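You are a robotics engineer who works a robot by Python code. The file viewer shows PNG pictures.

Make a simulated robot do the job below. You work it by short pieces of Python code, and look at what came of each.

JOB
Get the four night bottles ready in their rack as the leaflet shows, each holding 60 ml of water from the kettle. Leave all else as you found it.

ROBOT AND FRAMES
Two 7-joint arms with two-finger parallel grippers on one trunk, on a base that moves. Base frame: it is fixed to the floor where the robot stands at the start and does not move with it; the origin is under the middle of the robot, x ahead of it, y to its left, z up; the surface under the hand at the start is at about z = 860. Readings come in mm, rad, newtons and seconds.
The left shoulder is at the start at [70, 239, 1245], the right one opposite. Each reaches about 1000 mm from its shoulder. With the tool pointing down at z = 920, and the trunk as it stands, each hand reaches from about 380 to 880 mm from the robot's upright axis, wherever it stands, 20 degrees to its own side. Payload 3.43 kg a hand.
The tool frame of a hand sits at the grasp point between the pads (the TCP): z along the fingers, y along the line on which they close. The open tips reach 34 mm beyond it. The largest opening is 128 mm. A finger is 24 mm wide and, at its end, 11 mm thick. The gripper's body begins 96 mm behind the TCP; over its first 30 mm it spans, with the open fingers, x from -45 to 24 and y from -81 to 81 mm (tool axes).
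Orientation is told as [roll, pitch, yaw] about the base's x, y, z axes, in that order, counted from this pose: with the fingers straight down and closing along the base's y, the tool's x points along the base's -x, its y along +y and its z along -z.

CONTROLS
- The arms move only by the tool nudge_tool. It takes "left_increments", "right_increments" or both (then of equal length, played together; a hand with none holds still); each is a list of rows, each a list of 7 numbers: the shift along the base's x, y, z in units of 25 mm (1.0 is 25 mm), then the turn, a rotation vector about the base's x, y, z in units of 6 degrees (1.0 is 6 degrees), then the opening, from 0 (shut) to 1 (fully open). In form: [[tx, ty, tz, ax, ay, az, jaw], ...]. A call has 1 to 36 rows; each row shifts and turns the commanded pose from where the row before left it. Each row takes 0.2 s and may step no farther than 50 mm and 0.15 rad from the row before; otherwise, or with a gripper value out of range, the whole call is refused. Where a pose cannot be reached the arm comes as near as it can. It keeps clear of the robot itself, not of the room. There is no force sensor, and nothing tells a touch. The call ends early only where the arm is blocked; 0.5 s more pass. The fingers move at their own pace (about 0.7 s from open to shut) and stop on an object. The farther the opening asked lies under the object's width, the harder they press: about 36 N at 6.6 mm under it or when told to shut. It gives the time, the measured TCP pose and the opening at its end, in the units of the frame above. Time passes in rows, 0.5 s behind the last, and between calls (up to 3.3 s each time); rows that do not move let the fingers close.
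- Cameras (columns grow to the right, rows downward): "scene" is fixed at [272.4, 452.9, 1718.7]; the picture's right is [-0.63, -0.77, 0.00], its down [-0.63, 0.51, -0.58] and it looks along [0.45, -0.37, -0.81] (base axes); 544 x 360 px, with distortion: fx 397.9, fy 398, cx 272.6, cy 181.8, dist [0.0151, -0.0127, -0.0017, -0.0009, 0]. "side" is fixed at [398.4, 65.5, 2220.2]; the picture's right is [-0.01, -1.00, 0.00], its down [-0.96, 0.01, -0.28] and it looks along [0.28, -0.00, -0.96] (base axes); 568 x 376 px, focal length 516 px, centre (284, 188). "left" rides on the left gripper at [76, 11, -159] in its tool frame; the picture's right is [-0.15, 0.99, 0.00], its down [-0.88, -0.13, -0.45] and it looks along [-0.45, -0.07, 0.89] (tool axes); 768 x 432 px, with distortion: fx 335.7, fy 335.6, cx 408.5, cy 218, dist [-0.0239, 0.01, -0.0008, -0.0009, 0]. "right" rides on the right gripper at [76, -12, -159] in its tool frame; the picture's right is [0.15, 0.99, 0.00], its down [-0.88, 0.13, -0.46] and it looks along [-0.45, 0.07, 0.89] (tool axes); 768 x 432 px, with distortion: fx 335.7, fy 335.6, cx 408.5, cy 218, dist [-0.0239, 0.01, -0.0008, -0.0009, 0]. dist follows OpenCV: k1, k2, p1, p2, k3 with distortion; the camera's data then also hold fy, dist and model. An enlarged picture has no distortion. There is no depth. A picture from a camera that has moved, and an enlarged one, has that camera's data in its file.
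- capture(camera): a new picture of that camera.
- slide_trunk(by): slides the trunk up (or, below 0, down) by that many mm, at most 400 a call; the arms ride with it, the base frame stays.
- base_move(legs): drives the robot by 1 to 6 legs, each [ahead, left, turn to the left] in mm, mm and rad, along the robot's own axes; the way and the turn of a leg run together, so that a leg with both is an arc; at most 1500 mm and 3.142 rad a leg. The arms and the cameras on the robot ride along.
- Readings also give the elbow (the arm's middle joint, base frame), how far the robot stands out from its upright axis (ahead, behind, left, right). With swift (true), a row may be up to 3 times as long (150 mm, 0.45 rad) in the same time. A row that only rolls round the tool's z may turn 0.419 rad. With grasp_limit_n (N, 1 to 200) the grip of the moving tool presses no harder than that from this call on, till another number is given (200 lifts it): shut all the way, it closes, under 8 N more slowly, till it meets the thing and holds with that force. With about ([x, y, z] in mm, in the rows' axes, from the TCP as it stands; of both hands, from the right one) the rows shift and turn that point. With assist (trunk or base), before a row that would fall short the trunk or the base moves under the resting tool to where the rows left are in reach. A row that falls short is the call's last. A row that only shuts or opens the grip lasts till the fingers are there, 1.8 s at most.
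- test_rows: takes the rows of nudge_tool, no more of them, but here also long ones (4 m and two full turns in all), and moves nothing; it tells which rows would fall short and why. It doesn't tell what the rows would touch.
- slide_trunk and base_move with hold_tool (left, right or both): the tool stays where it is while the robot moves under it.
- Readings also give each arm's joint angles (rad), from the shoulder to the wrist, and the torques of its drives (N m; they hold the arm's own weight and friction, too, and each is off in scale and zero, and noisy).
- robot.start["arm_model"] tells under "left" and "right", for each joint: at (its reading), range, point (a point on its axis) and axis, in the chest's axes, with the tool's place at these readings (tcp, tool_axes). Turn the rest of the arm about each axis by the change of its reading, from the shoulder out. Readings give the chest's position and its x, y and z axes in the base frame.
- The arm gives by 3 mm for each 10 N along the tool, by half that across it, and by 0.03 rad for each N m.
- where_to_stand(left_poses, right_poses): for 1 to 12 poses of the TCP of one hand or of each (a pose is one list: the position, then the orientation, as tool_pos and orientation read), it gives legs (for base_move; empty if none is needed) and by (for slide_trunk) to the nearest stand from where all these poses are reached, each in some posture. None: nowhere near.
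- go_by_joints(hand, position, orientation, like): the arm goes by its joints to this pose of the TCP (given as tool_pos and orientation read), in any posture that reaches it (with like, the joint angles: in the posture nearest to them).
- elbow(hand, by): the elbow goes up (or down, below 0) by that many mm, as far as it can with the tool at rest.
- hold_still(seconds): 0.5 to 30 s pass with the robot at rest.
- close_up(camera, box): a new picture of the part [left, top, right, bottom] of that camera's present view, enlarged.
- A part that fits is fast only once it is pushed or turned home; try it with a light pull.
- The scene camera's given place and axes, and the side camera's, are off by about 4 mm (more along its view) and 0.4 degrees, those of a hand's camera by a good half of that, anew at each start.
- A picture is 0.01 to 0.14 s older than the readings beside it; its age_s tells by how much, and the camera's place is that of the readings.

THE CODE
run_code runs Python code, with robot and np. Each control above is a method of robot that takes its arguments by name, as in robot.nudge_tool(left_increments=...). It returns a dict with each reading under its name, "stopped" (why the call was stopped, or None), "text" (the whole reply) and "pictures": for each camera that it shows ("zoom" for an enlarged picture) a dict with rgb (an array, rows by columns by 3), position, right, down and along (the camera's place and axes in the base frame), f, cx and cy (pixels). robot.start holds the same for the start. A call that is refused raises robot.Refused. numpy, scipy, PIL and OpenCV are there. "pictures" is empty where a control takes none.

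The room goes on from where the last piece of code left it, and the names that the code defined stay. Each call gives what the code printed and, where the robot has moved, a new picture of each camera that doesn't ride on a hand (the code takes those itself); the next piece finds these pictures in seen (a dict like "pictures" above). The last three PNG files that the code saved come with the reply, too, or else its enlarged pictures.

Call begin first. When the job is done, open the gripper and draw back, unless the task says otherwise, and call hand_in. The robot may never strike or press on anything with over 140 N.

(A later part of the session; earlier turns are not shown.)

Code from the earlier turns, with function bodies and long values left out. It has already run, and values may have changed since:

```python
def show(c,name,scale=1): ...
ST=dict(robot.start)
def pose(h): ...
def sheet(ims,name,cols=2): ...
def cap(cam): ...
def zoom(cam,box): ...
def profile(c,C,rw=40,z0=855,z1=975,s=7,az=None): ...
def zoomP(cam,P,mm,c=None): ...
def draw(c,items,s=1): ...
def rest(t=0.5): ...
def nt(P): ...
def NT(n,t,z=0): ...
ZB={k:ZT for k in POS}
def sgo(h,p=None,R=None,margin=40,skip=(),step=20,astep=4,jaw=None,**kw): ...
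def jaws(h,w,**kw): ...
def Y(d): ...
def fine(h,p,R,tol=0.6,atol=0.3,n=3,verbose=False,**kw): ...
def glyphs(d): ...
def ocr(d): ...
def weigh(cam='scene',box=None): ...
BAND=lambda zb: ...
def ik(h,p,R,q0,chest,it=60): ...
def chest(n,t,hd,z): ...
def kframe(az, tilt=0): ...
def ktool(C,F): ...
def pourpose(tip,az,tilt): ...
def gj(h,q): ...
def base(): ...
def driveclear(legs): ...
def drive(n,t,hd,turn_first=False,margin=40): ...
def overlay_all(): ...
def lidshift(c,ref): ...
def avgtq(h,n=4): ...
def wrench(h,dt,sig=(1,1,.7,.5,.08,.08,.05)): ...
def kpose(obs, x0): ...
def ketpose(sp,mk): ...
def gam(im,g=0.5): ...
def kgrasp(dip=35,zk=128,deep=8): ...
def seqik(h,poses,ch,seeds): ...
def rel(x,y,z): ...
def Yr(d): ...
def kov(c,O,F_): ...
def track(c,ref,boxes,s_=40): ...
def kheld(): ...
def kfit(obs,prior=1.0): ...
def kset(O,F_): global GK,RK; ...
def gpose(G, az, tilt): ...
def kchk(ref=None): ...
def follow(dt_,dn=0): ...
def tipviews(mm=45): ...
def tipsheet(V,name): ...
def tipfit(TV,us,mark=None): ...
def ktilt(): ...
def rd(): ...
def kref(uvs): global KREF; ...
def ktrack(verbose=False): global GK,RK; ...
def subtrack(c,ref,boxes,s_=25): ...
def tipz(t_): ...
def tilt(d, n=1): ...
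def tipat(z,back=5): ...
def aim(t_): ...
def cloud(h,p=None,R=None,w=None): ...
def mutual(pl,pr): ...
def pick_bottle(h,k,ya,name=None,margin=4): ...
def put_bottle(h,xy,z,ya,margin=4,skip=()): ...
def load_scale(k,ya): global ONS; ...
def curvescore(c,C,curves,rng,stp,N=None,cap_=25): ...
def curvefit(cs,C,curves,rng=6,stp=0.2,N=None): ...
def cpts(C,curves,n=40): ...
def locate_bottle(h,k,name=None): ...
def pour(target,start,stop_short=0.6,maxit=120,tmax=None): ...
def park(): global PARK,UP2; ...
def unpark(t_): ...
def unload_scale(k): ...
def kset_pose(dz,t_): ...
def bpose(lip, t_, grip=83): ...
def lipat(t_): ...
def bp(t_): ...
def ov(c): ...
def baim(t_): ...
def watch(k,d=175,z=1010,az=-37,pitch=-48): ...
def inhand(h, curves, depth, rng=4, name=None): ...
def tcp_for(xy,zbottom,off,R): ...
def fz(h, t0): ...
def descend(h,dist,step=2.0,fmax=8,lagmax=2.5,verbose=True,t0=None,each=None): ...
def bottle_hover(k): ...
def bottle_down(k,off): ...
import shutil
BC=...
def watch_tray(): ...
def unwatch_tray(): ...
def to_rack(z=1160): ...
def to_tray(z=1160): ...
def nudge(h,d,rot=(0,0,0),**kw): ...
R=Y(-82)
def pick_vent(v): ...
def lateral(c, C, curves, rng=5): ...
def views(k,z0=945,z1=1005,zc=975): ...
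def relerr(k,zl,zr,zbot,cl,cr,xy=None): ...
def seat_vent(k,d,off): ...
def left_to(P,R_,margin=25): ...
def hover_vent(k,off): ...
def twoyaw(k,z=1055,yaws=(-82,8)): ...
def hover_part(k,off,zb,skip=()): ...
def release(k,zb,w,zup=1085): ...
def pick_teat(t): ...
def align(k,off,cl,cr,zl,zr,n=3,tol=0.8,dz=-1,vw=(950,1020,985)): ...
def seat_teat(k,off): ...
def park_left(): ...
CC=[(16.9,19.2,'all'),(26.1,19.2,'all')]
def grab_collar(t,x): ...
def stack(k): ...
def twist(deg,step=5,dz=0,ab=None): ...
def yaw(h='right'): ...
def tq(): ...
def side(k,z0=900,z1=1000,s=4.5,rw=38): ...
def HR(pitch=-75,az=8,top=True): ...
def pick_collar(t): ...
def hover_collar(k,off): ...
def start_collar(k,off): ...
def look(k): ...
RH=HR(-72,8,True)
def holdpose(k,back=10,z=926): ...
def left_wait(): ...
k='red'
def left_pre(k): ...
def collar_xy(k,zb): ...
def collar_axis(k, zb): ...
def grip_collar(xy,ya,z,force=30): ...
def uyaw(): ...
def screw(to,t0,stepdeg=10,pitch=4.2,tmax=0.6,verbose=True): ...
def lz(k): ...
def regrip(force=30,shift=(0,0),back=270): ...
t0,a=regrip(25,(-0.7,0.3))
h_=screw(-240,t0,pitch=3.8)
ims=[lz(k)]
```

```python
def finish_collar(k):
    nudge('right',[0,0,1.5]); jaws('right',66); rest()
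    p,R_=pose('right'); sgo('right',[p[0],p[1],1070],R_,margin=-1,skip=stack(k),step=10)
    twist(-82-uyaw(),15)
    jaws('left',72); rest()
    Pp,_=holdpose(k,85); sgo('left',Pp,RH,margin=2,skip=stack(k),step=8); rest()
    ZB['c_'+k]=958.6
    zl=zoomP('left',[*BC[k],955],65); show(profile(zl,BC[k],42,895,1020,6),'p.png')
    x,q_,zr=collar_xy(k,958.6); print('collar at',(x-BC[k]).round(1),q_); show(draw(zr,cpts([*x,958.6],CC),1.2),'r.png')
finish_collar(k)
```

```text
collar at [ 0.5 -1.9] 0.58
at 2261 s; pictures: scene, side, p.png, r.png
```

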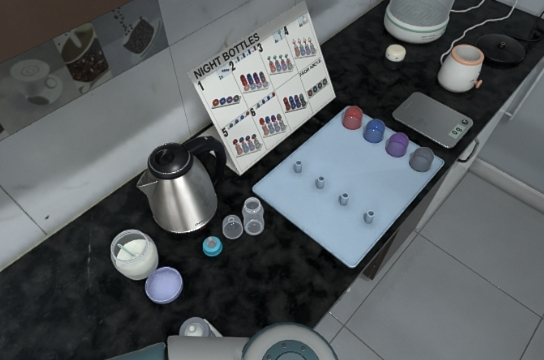

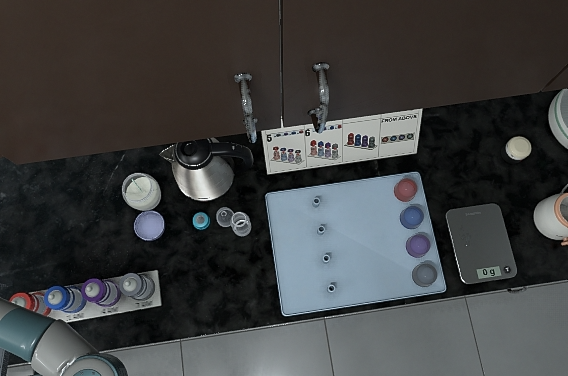

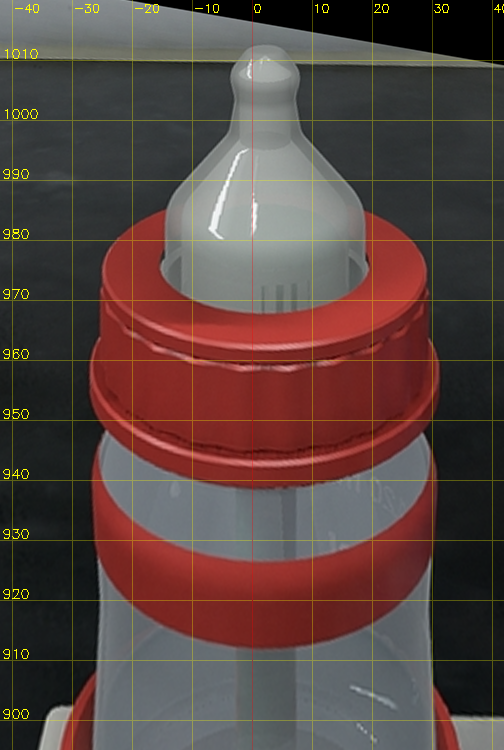

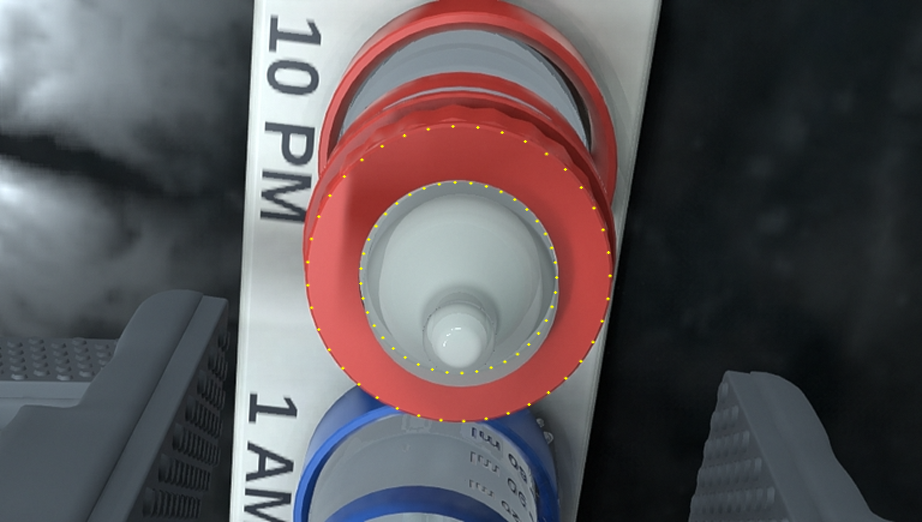

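```python
BC['red']=BC['red']+[0.3,-1.5]
def stand_at(k):
    left_wait(); b=nt(base()); p,_=pose('right'); sgo('right',[p[0],p[1],1130],R,margin=8); sgo('right',NT(b[0]+640,b[1]-100,1140),R,margin=40)
    drive(-130,nt(BC[k])[1]-30,8,margin=30)
def hold_bottle(k):
    zl,e,lat=left_pre(k); P,_=holdpose(k,10,925); P=P+np.r_[e*np.clip(lat,-2,2)*0.5,0]
    sgo('left',P,RH,margin=6,skip=stack(k),step=8); print(fine('left',P,RH,tol=1.5,atol=.6,n=2))
    sgo('right',[*BC[k],1140],R,margin=40); sgo('right',[*BC[k],1070],R,margin=15,step=12)
    x0,q0,_=collar_xy(k,964)
    jaws('left',0,grasp_limit_n=8); x1,q1,_=collar_xy(k,964); print('seen',(x0-BC[k]).round(1),q0,'moved',(x1-x0).round(1),q1,ST['left_grip_width'])
    if np.linalg.norm(x1-x0)>2.6 or not 52<ST['left_grip_width']<57: raise RuntimeError('hold?')
    jaws('left',0,grasp_limit_n=45); rest()
k='blue'; stand_at(k); hold_bottle(k)
ax=collar_axis(k,964); print(ax-BC[k]); t0=grip_collar(ax,30,1003.5,25); show(cap('left'),'l.png',1.2)
```

```text
base n,t [-126.8  500.7] hd 7.45 clear [('left:c_red', 71), ('left:b_red', 73)]
lateral [ 0.2  -0.98] -0.6 0.96
(array([ 0.425,  0.849, -0.01 ]), array([0.007, 0.08 , 0.056]))
seen [-0.9  0.2] 0.32 moved [-0.4  0.1] 0.41 54.9
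-82 [-0.97 -0.25] 0.5 0.33
8 [ 0.32 -0.95] 0.6 0.33
[-0.333 -0.744]
(array([ 0.273,  1.01 , -0.1  ]), array([-0.334,  0.005, -0.138]))
w 51.9 [ 490.4  607.  1003.1] F [-1.5  0.5  0. ] q7 -2.478
at 2293 s; pictures: scene, side, l.png
```

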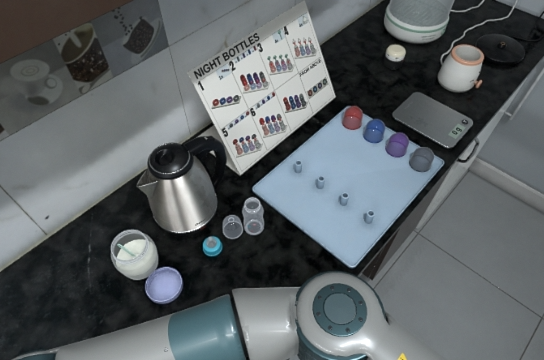

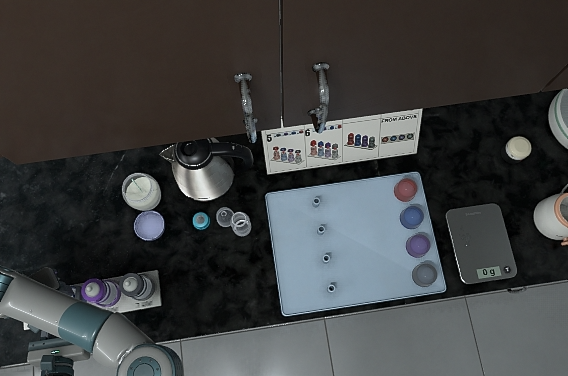

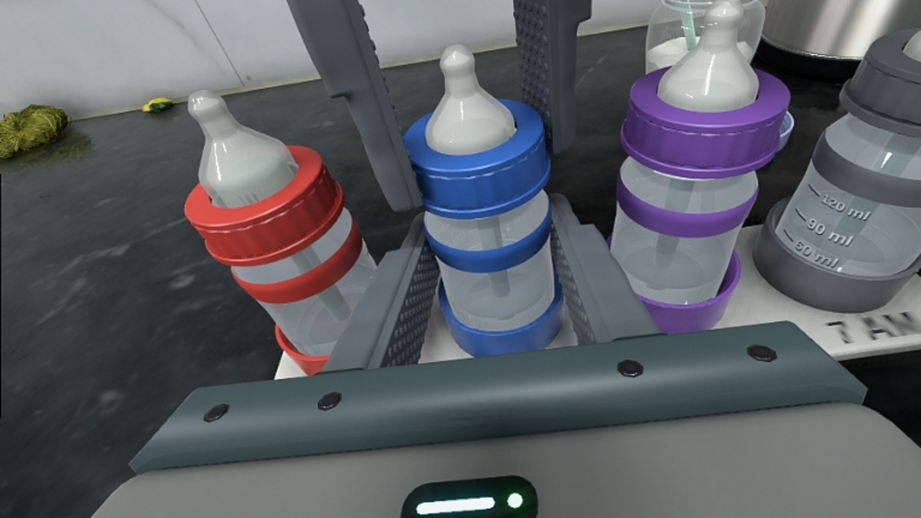

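```python
def regrip2(xy,z,force=25):
    nudge('right',[0,0,2]); jaws('right',66); twist(30-uyaw(),15)
    nudge('right',[0,0,2]); print(fine('right',np.r_[xy,z],Y(30),tol=1.2,atol=.6,n=2)); rest(); t0=np.array(ST['right_joint torques'])
    jaws('right',0,grasp_limit_n=force); rest(); print('w',ST['right_grip_width'],pose('right')[0],'F',fz('right',t0).round(1),round(uyaw())); return t0
def screw_home(k,ax,t0):
    a=lz(k); nudge('right',[0,0,-0.7])
    if screw(-240,t0,stepdeg=15,pitch=3.8): sheet([a,lz(k)],'p.png',2); raise RuntimeError('early stop')
    t0=regrip2(ax,1000.7); b_=lz(k); nudge('right',[0,0,-0.7])
    h_=screw(-250,t0,stepdeg=10,pitch=3.8,tmax=0.65); c_=lz(k)
    if h_:
        for i in range(2):
            twist(-3,3); print(round(uyaw(),1),ST['right_joint torques'][6])
            if ST['right_joint torques'][6]>1.15: break
    sheet([a,b_,c_,lz(k)],'p.png',2)
    if h_: twist(2,2)
    return h_
print(screw_home(k,ax,t0))
```

```text
15(-0.2) z1003.0 T0.20 F-3,-0,4 | 0(-0.1) z1002.8 T0.22 F-3,-0,4 | -15(-0.2) z1003.0 T0.18 F-3,-0,4 | -30(-0.2) z1002.8 T0.17 F-2,1,4 | -45(-0.1) z1002.7 T0.16 F-2,0,4 | -60(+0.0) z1002.5 T0.19 F-1,1,4 | -75(-0.2) z1002.0 T0.16 F-1,1,6 | -90(+0.0) z1001.8 T0.20 F-0,1,6 | -105(+0.1) z1001.7 T0.20 F-0,1,7 | -120(-0.2) z1001.5 T0.16 F-0,1,6 | -135(+0.1) z1001.6 T0.19 F-0,1,6 | -150(-0.1) z1001.5 T0.18 F1,0,6 | -165(-0.1) z1001.3 T0.17 F-0,1,6 | -180(+0.0) z1001.1 T0.14 F1,0,7 | -195(-0.1) z999.2 T0.20 F1,1,9 | -210(-0.1) z999.0 T0.16 F-1,-1,8 | -225(-0.5) z998.8 T0.21 F-1,-2,6 | -240(-0.3) z998.7 T0.20 F-2,-2,7
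(array([0.773, 0.11 , 0.7  ]), array([ 0.284, -0.034, -0.195]))
w 52.1 [491.3 605.6 998.8] F [-1.3  0.8  0.3] 30
20(+0.3) z998.7 T0.16 F-3,0,0 | 10(+0.3) z998.5 T0.19 F-1,2,3 | 0(+0.4) z998.8 T0.21 F-2,1,1 | -10(+0.4) z998.7 T0.17 F-2,1,1 | -20(+0.4) z1000.0 T0.16 F-1,2,3 | -30(+0.4) z999.9 T0.18 F-1,2,4 | -40(+0.4) z999.7 T0.21 F-2,1,4 | -50(+0.2) z998.6 T0.17 F-2,1,4 | -60(+0.3) z998.5 T0.17 F-1,1,4 | -70(+0.4) z998.4 T0.19 F-1,1,4 | -80(+0.3) z998.3 T0.15 F-0,2,4 | -90(+0.1) z998.2 T0.13 F-2,1,4 | -100(+0.2) z998.1 T0.19 F-2,1,4 | -110(+0.4) z998.2 T0.15 F-1,2,3 | -120(+0.2) z998.1 T0.19 F-1,2,5 | -130(+0.3) z998.0 T0.22 F-1,3,5 | -140(+0.3) z997.8 T0.18 F0,3,4 | -150(+0.3) z997.7 T0.18 F1,2,5 | -160(+0.3) z998.0 T0.18 F-0,2,7 | -170(+0.3) z997.9 T0.18 F-1,-0,8 | -179(+0.5) z997.8 T0.20 F-1,2,5 | -189(+0.8) z997.7 T0.48 F-1,2,7 | -199(+1.2) z997.6 T0.69 F-0,1,8
-201.6 0.7
-204.6 0.73
True
at 2347 s; pictures: scene, side, p.png
```

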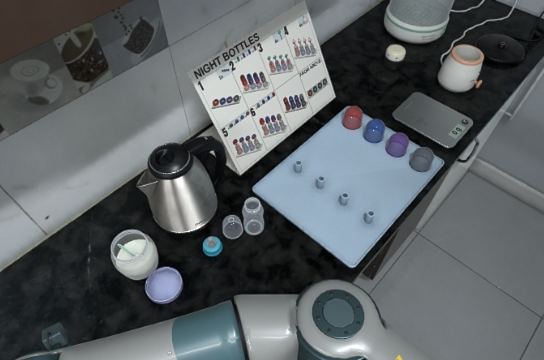

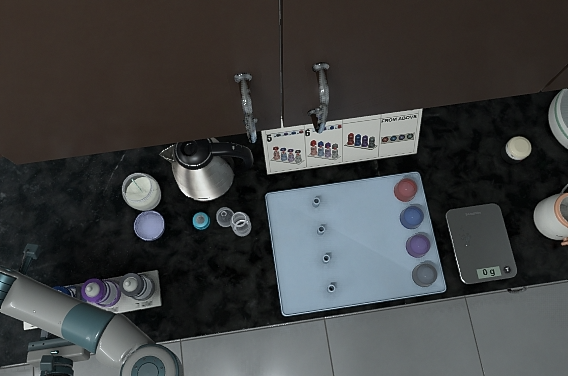

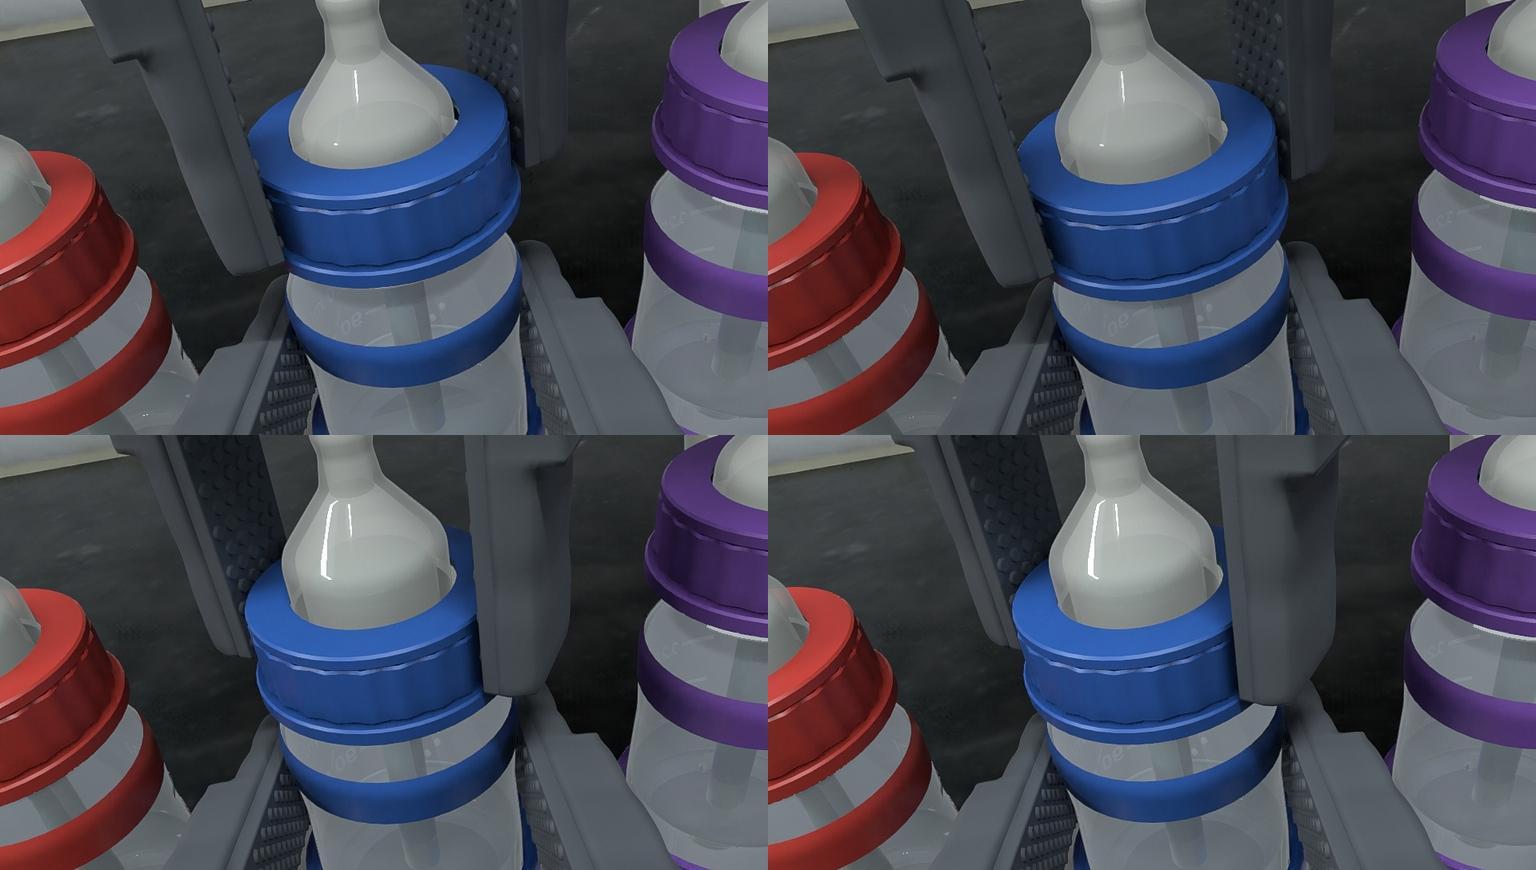

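```python
jaws('left',0,grasp_limit_n=60); jaws('right',0,grasp_limit_n=42); rest()
ims=[lz(k)]; 
for i in range(9):
    twist(-4,4,dz=-0.04); tau=ST['right_joint torques'][6]; print(round(uyaw(),1),tau,ST['right_grip_width'],end=' | ')
    if i%3==2 or tau>1.1: ims.append(lz(k))
    if tau>1.1: break
sheet(ims,'p.png',2)
```

```text
-206.3 0.97 51.7 | -210.1 1.03 51.7 | -213.5 1.45 51.7 |
at 2351 s; pictures: scene, side, p.png
```

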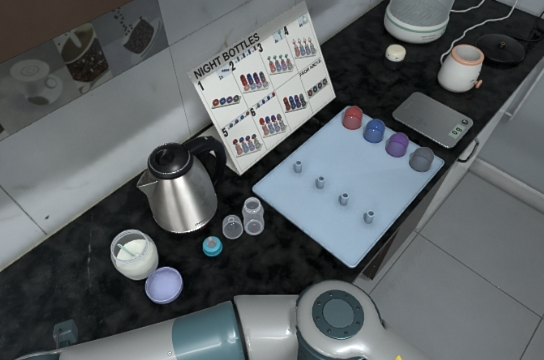

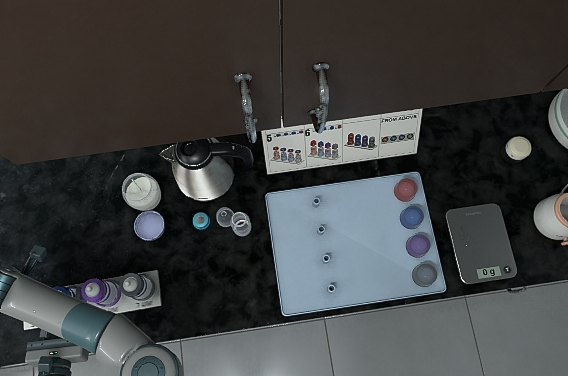

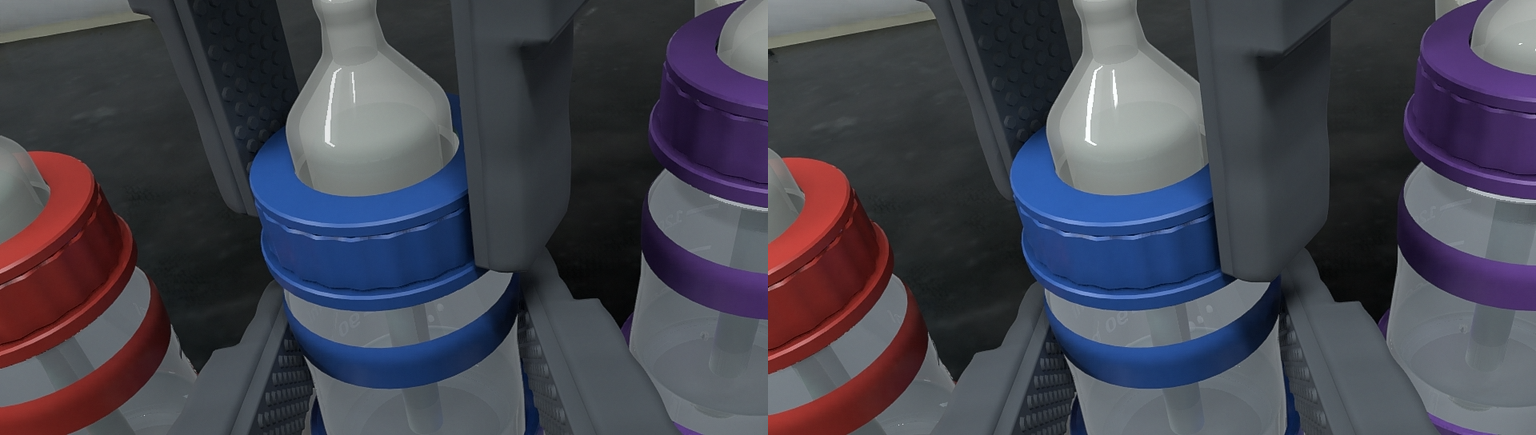

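```python
def lzf(): rest(); return zoom('left',[330,95,490,185])['rgb'],zoom('left',[330,160,490,250])['rgb']
ims=list(lzf()); print(ST['right_joint torques'][6])
for i in range(2):
    twist(-2,2); tau=ST['right_joint torques'][6]; print(round(uyaw(),1),tau,end=' | '); ims+=list(lzf())
    if tau>1.8: break
twist(3,3); print(round(uyaw(),1),ST['right_joint torques'][6])
sheet([gam(i_,1.0) if False else i_ for i_ in ims],'p.png',2)
```

```text
1.39
-214.9 1.67 | -216.4 1.85 | -215.2 0.88
at 2354 s; pictures: scene, side, p.png
```

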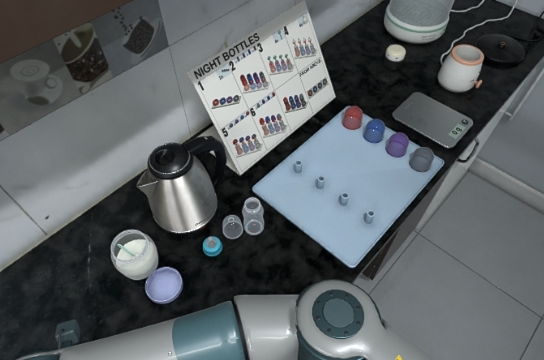

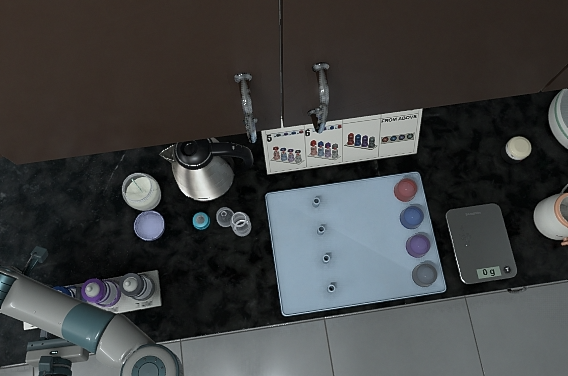

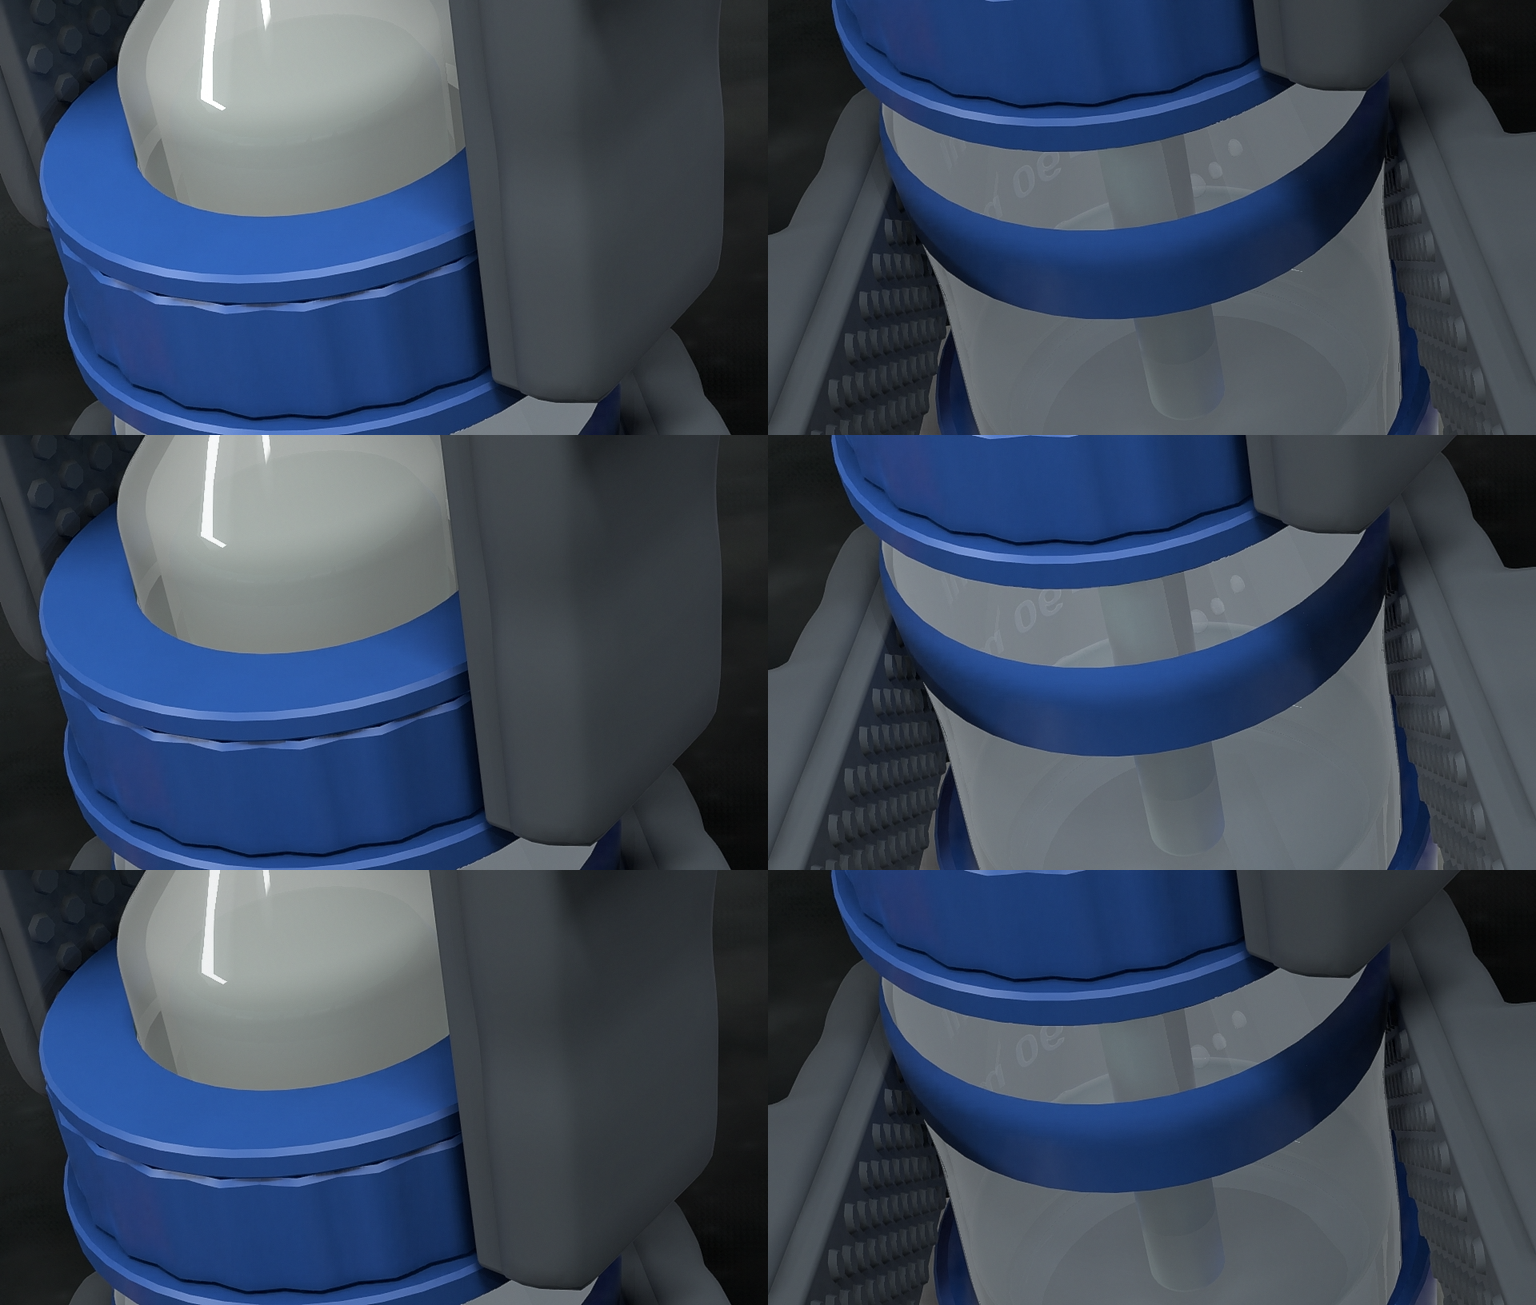

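```python
twist(1.5,2); print(ST['right_joint torques'][6]); finish_collar(k); shutil.copy('p.png','p0.png')
k='purple'; stand_at(k); hold_bottle(k)
ax=collar_axis(k,964); print(ax-BC[k]); t0=grip_collar(ax,30,1003.5,25); show(cap('left'),'l.png',1.2)
```

```text
0.47
collar at [-0.8 -1.5] 0.71
base n,t [-130.5  417.4] hd 7.45 clear [('left:c_blue', 73), ('left:b_blue', 74)]
lateral [ 0.19 -0.98] -0.4 0.62
(array([-0.521, -0.128,  0.69 ]), array([ 0.013, -0.093,  0.231]))
seen [2.  1.1] 0.42 moved [-0.3  1.3] 0.46 55.4
-82 [-0.96 -0.3 ] -1.7 0.37
8 [ 0.28 -0.96] -2.5 0.47
[0.884 2.867]
(array([ 0.815, -1.21 , -0.7  ]), array([-0.164,  0.17 , -0.195]))
w 52.4 [ 507.1  522.7 1004.2] F [ 0.4 -1.5  0.6] q7 -2.505
at 2397 s; pictures: scene, side, r.png, p0.png, l.png
```

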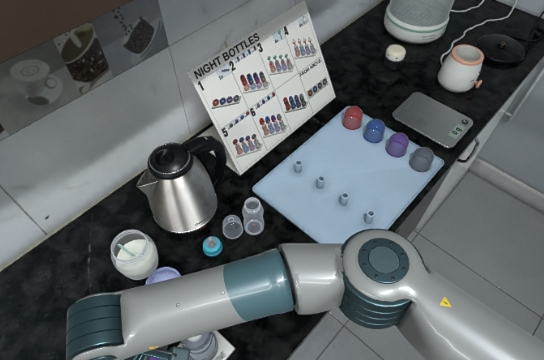

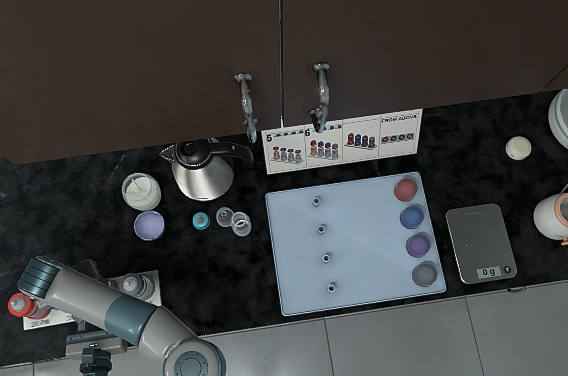

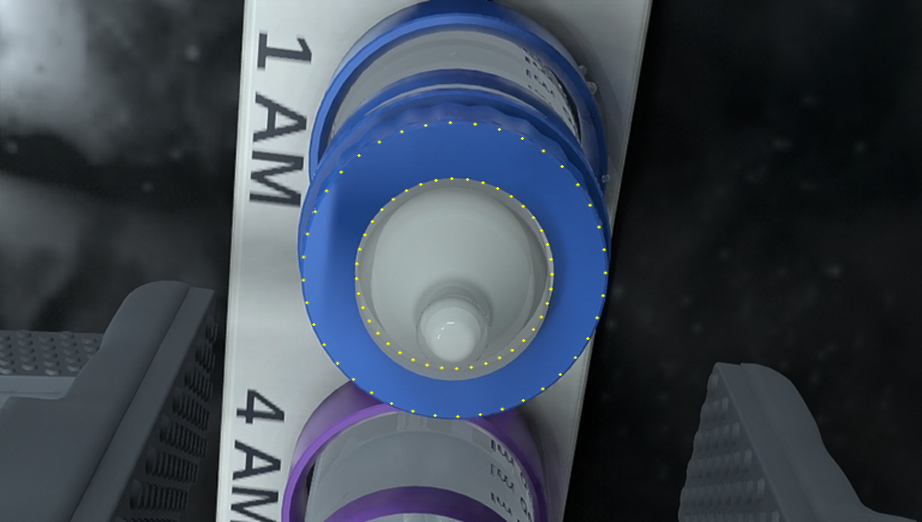

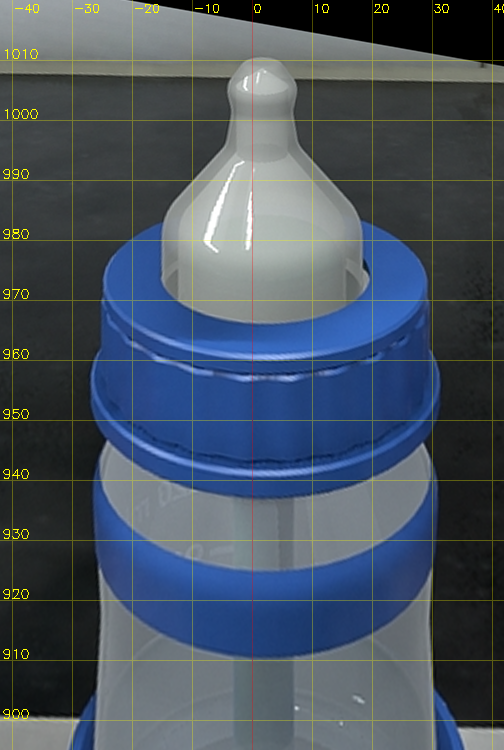

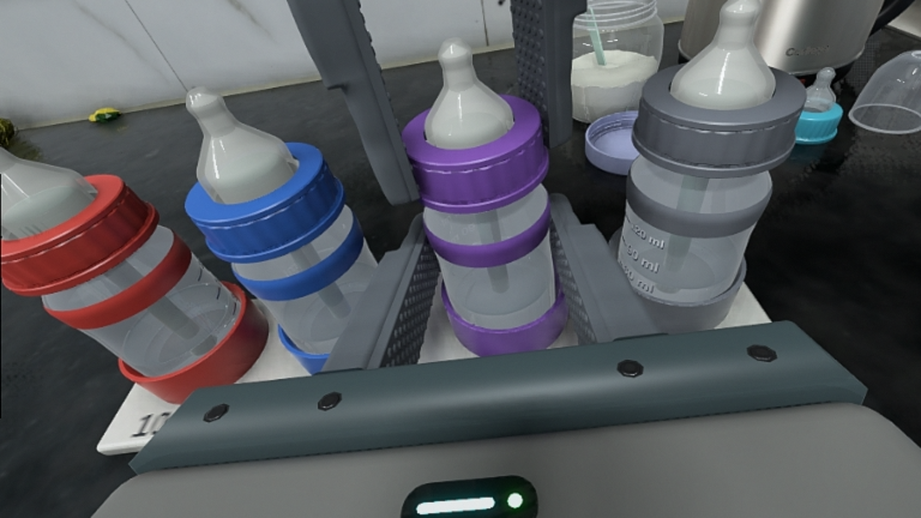

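```python
BC['blue']=BC['blue']+[-0.5,-1.2]
def snug(tmax=1.15,n=14):
    for i in range(n):
        twist(-3.5,4,dz=-0.03); tau=ST['right_joint torques'][6]; print(round(uyaw(),1),tau,end=' | ')
        if tau>tmax or uyaw()<-262: break
    print(); return tau>tmax
def screw_home(k,ax,t0):
    a=lz(k); nudge('right',[0,0,-0.7])
    if screw(-240,t0,stepdeg=15,pitch=3.8): sheet([a,lz(k)],'p.png',2); raise RuntimeError('early stop')
    jaws('left',0,grasp_limit_n=60)
    t0=regrip2(ax,1001,42); b_=lz(k); nudge('right',[0,0,-0.7])
    h_=screw(-130,t0,stepdeg=16,pitch=3.8,tmax=0.4) or screw(-235,t0,stepdeg=7,pitch=3.8,tmax=0.4); c_=lz(k)
    ok=snug() if h_ else False
    sheet([a,b_,c_,lz(k)],'p.png',2)
    if ok: twist(2.5,3); print(ST['right_joint torques'][6])
    return ok
print(screw_home(k,ax,t0))
```

```text
16(+0.3) z1004.0 T0.19 F1,-4,3 | 1(+0.4) z1003.8 T0.11 F1,-5,2 | -14(+0.7) z1003.7 T0.17 F1,-4,2 | -29(+0.6) z1002.4 T0.17 F-0,-5,2 | -44(+0.5) z1002.2 T0.18 F-0,-6,2 | -59(+0.5) z1002.0 T0.19 F0,-6,4 | -74(+0.4) z1001.9 T0.18 F0,-7,4 | -89(+0.4) z1001.5 T0.17 F-1,-5,2 | -105(+0.1) z1001.3 T0.19 F-0,-6,5 | -120(+0.2) z1001.1 T0.20 F2,-4,5 | -134(+0.4) z1001.0 T0.17 F1,-5,4 | -150(+0.2) z1000.7 T0.11 F-0,-5,4 | -164(+0.4) z1000.5 T0.13 F1,-5,5 | -180(+0.3) z1000.3 T0.20 F0,-6,4 | -194(+0.6) z1000.2 T0.18 F-0,-6,4 | -209(+0.4) z999.9 T0.15 F-0,-7,5 | -224(+0.3) z999.7 T0.15 F-0,-7,7 | -239(+0.5) z999.6 T0.19 F-0,-6,7
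(array([-0.285,  0.29 ,  0.5  ]), array([-0.136,  0.12 , -0.31 ]))
w 51.8 [ 508.   522.4 1001.1] F [-2.   0.6  1.2] 30
14(+0.0) z1000.9 T0.14 F-1,2,1 | -2(-0.0) z1000.9 T0.13 F0,-1,-4 | -18(+0.2) z1000.9 T0.20 F0,-3,-3 | -34(+0.1) z1000.6 T0.19 F-1,-2,-2 | -50(-0.1) z1001.1 T0.18 F-1,-3,-2 | -66(+0.1) z1001.1 T0.15 F-3,-4,-3 | -82(-0.1) z1000.1 T0.18 F-2,-4,-2 | -98(-0.1) z1000.0 T0.18 F-3,-4,-2 | -114(-0.0) z999.7 T0.19 F-2,-4,-4 | -130(+0.0) z999.9 T0.15 F-3,-4,-4
-137(+0.1) z1000.3 T0.16 F-3,-4,-4 | -144(+0.2) z1000.2 T0.17 F-4,-3,-4 | -151(+0.1) z1000.5 T0.18 F-4,-3,-5 | -158(+0.1) z1000.3 T0.18 F-4,-2,-4 | -165(+0.2) z1000.3 T0.27 F-3,-4,-4 | -171(+0.3) z1000.1 T0.39 F-3,-2,-5 | -178(+0.8) z1000.2 T0.55 F-3,-3,-5
-181.7 0.61 | -185.1 0.59 | -188.2 0.79 | -190.7 1.23 | 
0.54
True
at 2453 s; pictures: scene, side, p.png
```

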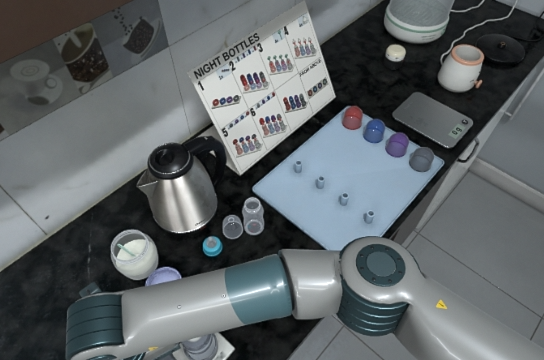

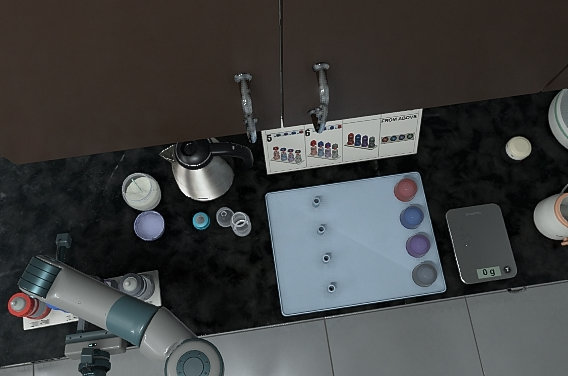

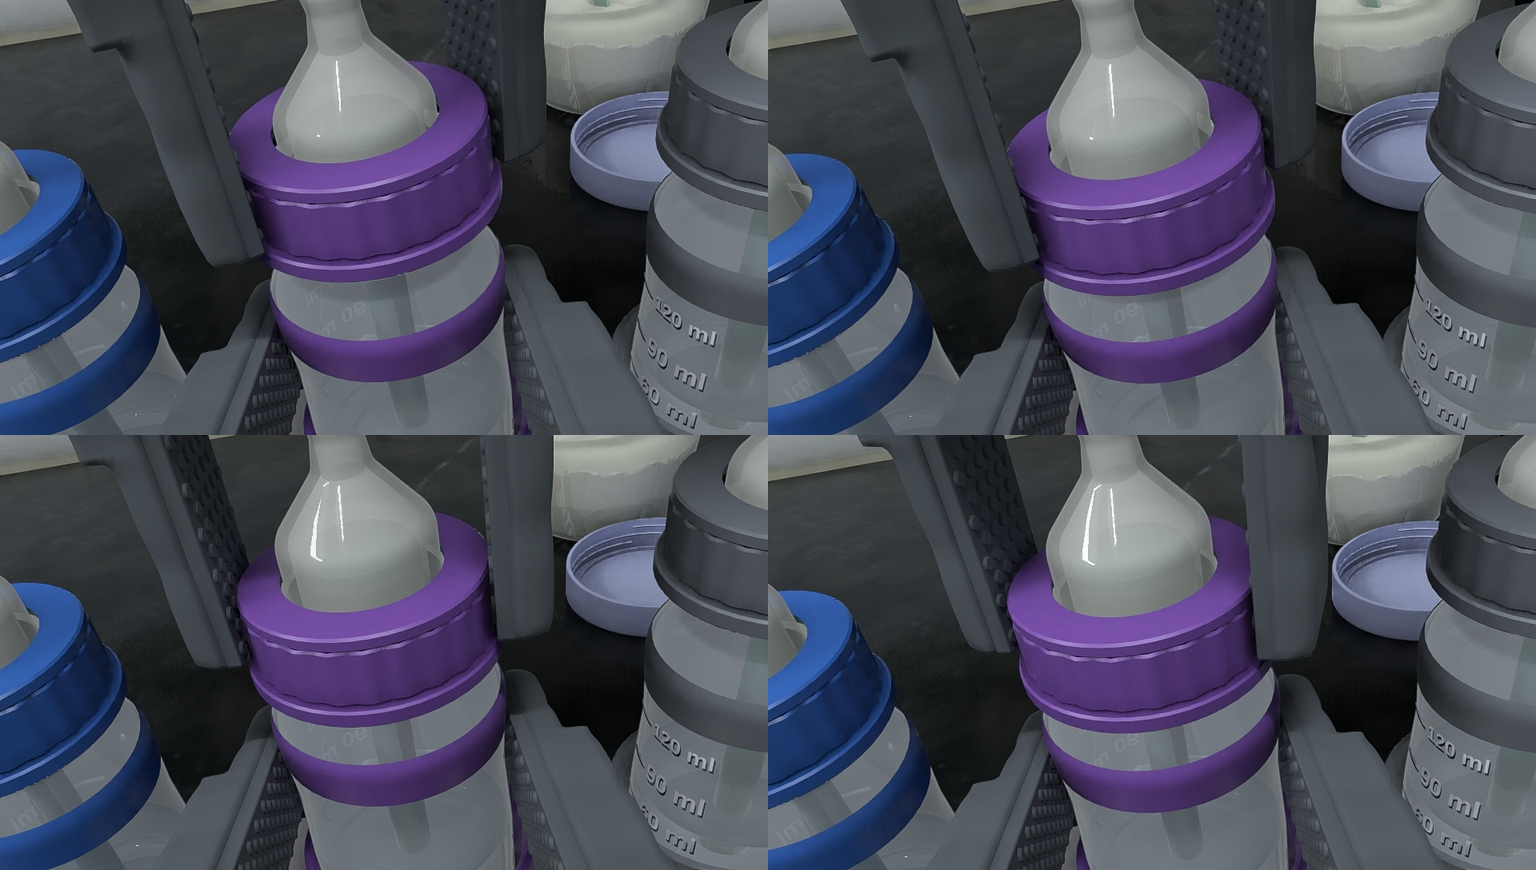

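```python
finish_collar(k); shutil.copy('p.png','p0.png')
k='grey'; stand_at(k); hold_bottle(k)
ax=collar_axis(k,964); print(ax-BC[k]); t0=grip_collar(ax,30,1003.5,25); show(cap('left'),'l.png',1.2)
```

```text
collar at [1.3 0.5] 0.48
base n,t [-133.5  325.5] hd 7.51 clear [('left:c_purple', 75), ('left:b_purple', 76)]
lateral [ 0.18 -0.98] -1.8 0.55
(array([-0.725, -0.211, -0.11 ]), array([-0.004, -0.095, -0.511]))
seen [-1.   1.1] 0.3 moved [0.  0.8] 0.43 55.2
-82 [-0.96 -0.29] 1.2 0.61
8 [ 0.27 -0.96] -1.8 0.3
[-1.676  1.408]
(array([-0.315, -0.385, -0.1  ]), array([ 0.219,  0.193, -0.137]))
w 52.0 [ 520.   433.1 1003.6] F [ 2.8 -0.5  0.8] q7 -2.491
at 2496 s; pictures: scene, side, r.png, p0.png, l.png
```

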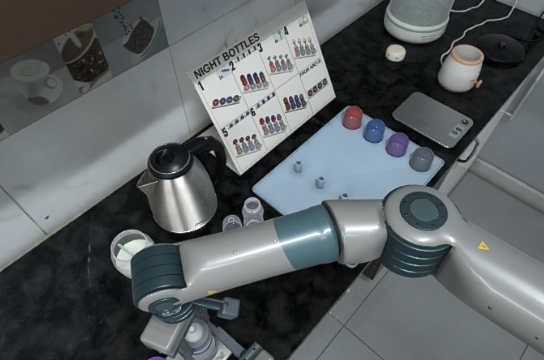

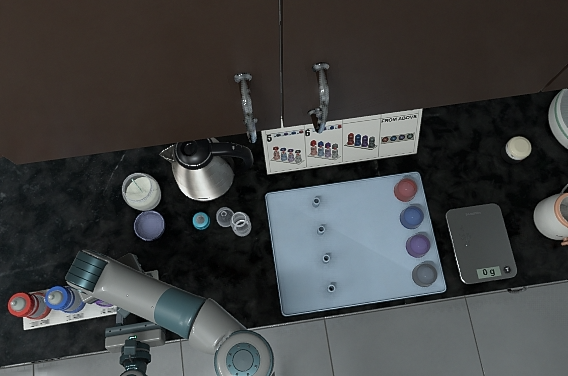

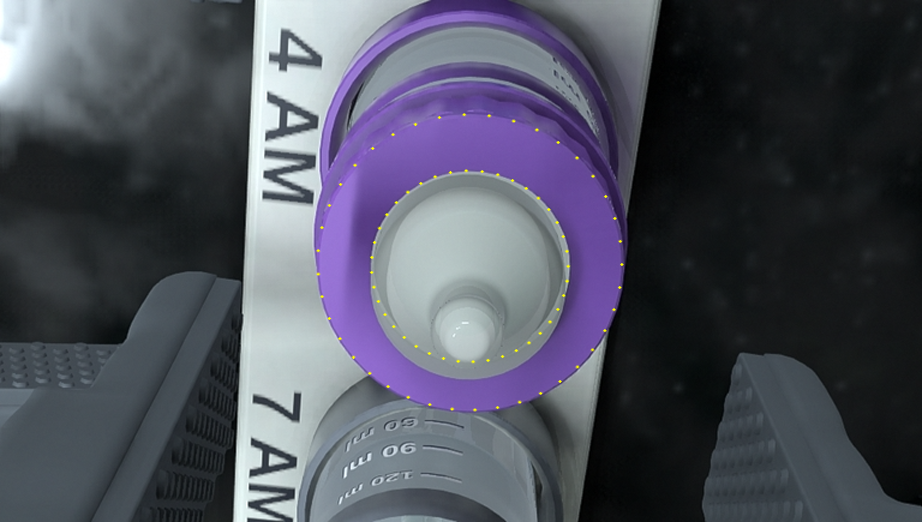

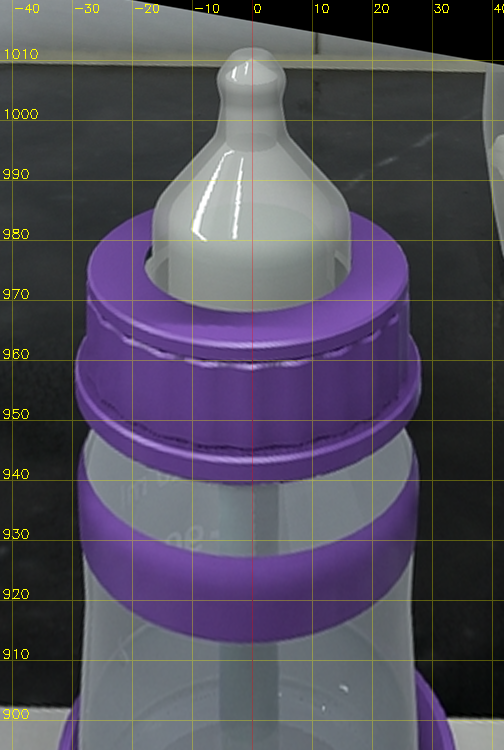

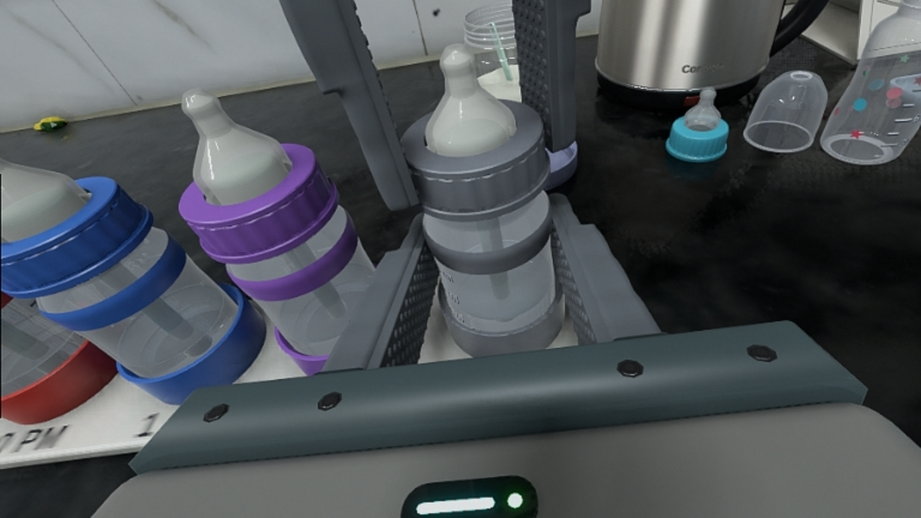

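```python
BC['purple']=BC['purple']+[0.9,0.6]
print(screw_home(k,ax,t0))
```

```text
15(+0.2) z1003.4 T0.17 F2,-1,3 | -0(+0.3) z1003.3 T0.16 F3,-0,1 | -15(+0.5) z1003.1 T0.18 F3,-0,3 | -30(+0.1) z1003.8 T0.16 F3,-1,3 | -45(+0.3) z1003.6 T0.15 F3,-1,5 | -60(+0.2) z1003.4 T0.19 F3,-1,5 | -75(+0.4) z1002.6 T0.18 F4,-1,5 | -90(-0.0) z1002.4 T0.09 F4,-0,5 | -105(+0.4) z1002.2 T0.16 F4,-2,5 | -120(+0.4) z1002.1 T0.14 F4,-2,6 | -135(+0.4) z1001.7 T0.15 F4,-1,5 | -150(+0.2) z1001.5 T0.15 F5,-2,5 | -165(+0.4) z1001.4 T0.20 F5,-2,5 | -180(+0.1) z1001.2 T0.21 F4,-2,7 | -195(+0.2) z1001.4 T0.19 F4,-2,7 | -210(+0.1) z1001.2 T0.18 F5,-3,7 | -225(+0.3) z1001.0 T0.21 F4,-3,7 | -240(+0.4) z1000.0 T0.18 F4,-3,8
(array([-0.515,  0.515,  0.5  ]), array([-0.094,  0.277, -0.023]))
w 51.8 [ 519.9  432.6 1000.7] F [ 0.8 -2.1  1.1] 30
14(+0.1) z1001.4 T0.17 F3,-0,1 | -2(+0.1) z1001.2 T0.20 F2,-0,1 | -18(+0.0) z1001.0 T0.16 F4,-1,1 | -34(+0.2) z1000.9 T0.15 F2,1,-2 | -50(+0.3) z999.9 T0.25 F1,-1,-4 | -66(+0.1) z1000.8 T0.16 F4,-0,-3 | -82(-0.0) z1000.5 T0.24 F3,-1,-5 | -98(+0.3) z1000.5 T0.14 F4,-1,-5 | -114(+0.3) z1000.7 T0.03 F5,-1,-7 | -130(+0.2) z1000.3 T0.24 F4,-1,-5
-137(+0.1) z1000.2 T0.10 F5,-1,-5 | -144(-0.1) z1000.2 T0.18 F5,-1,-5 | -151(-0.1) z999.6 T0.18 F6,-1,-7 | -158(+0.2) z999.5 T0.41 F5,-1,-7
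-160.8 0.58 | -163.9 0.73 | -167.3 0.83 | -170.5 0.96 | -173.6 1.12 | -176.9 1.34 | 
0.51
True
at 2548 s; pictures: scene, side, p.png
```

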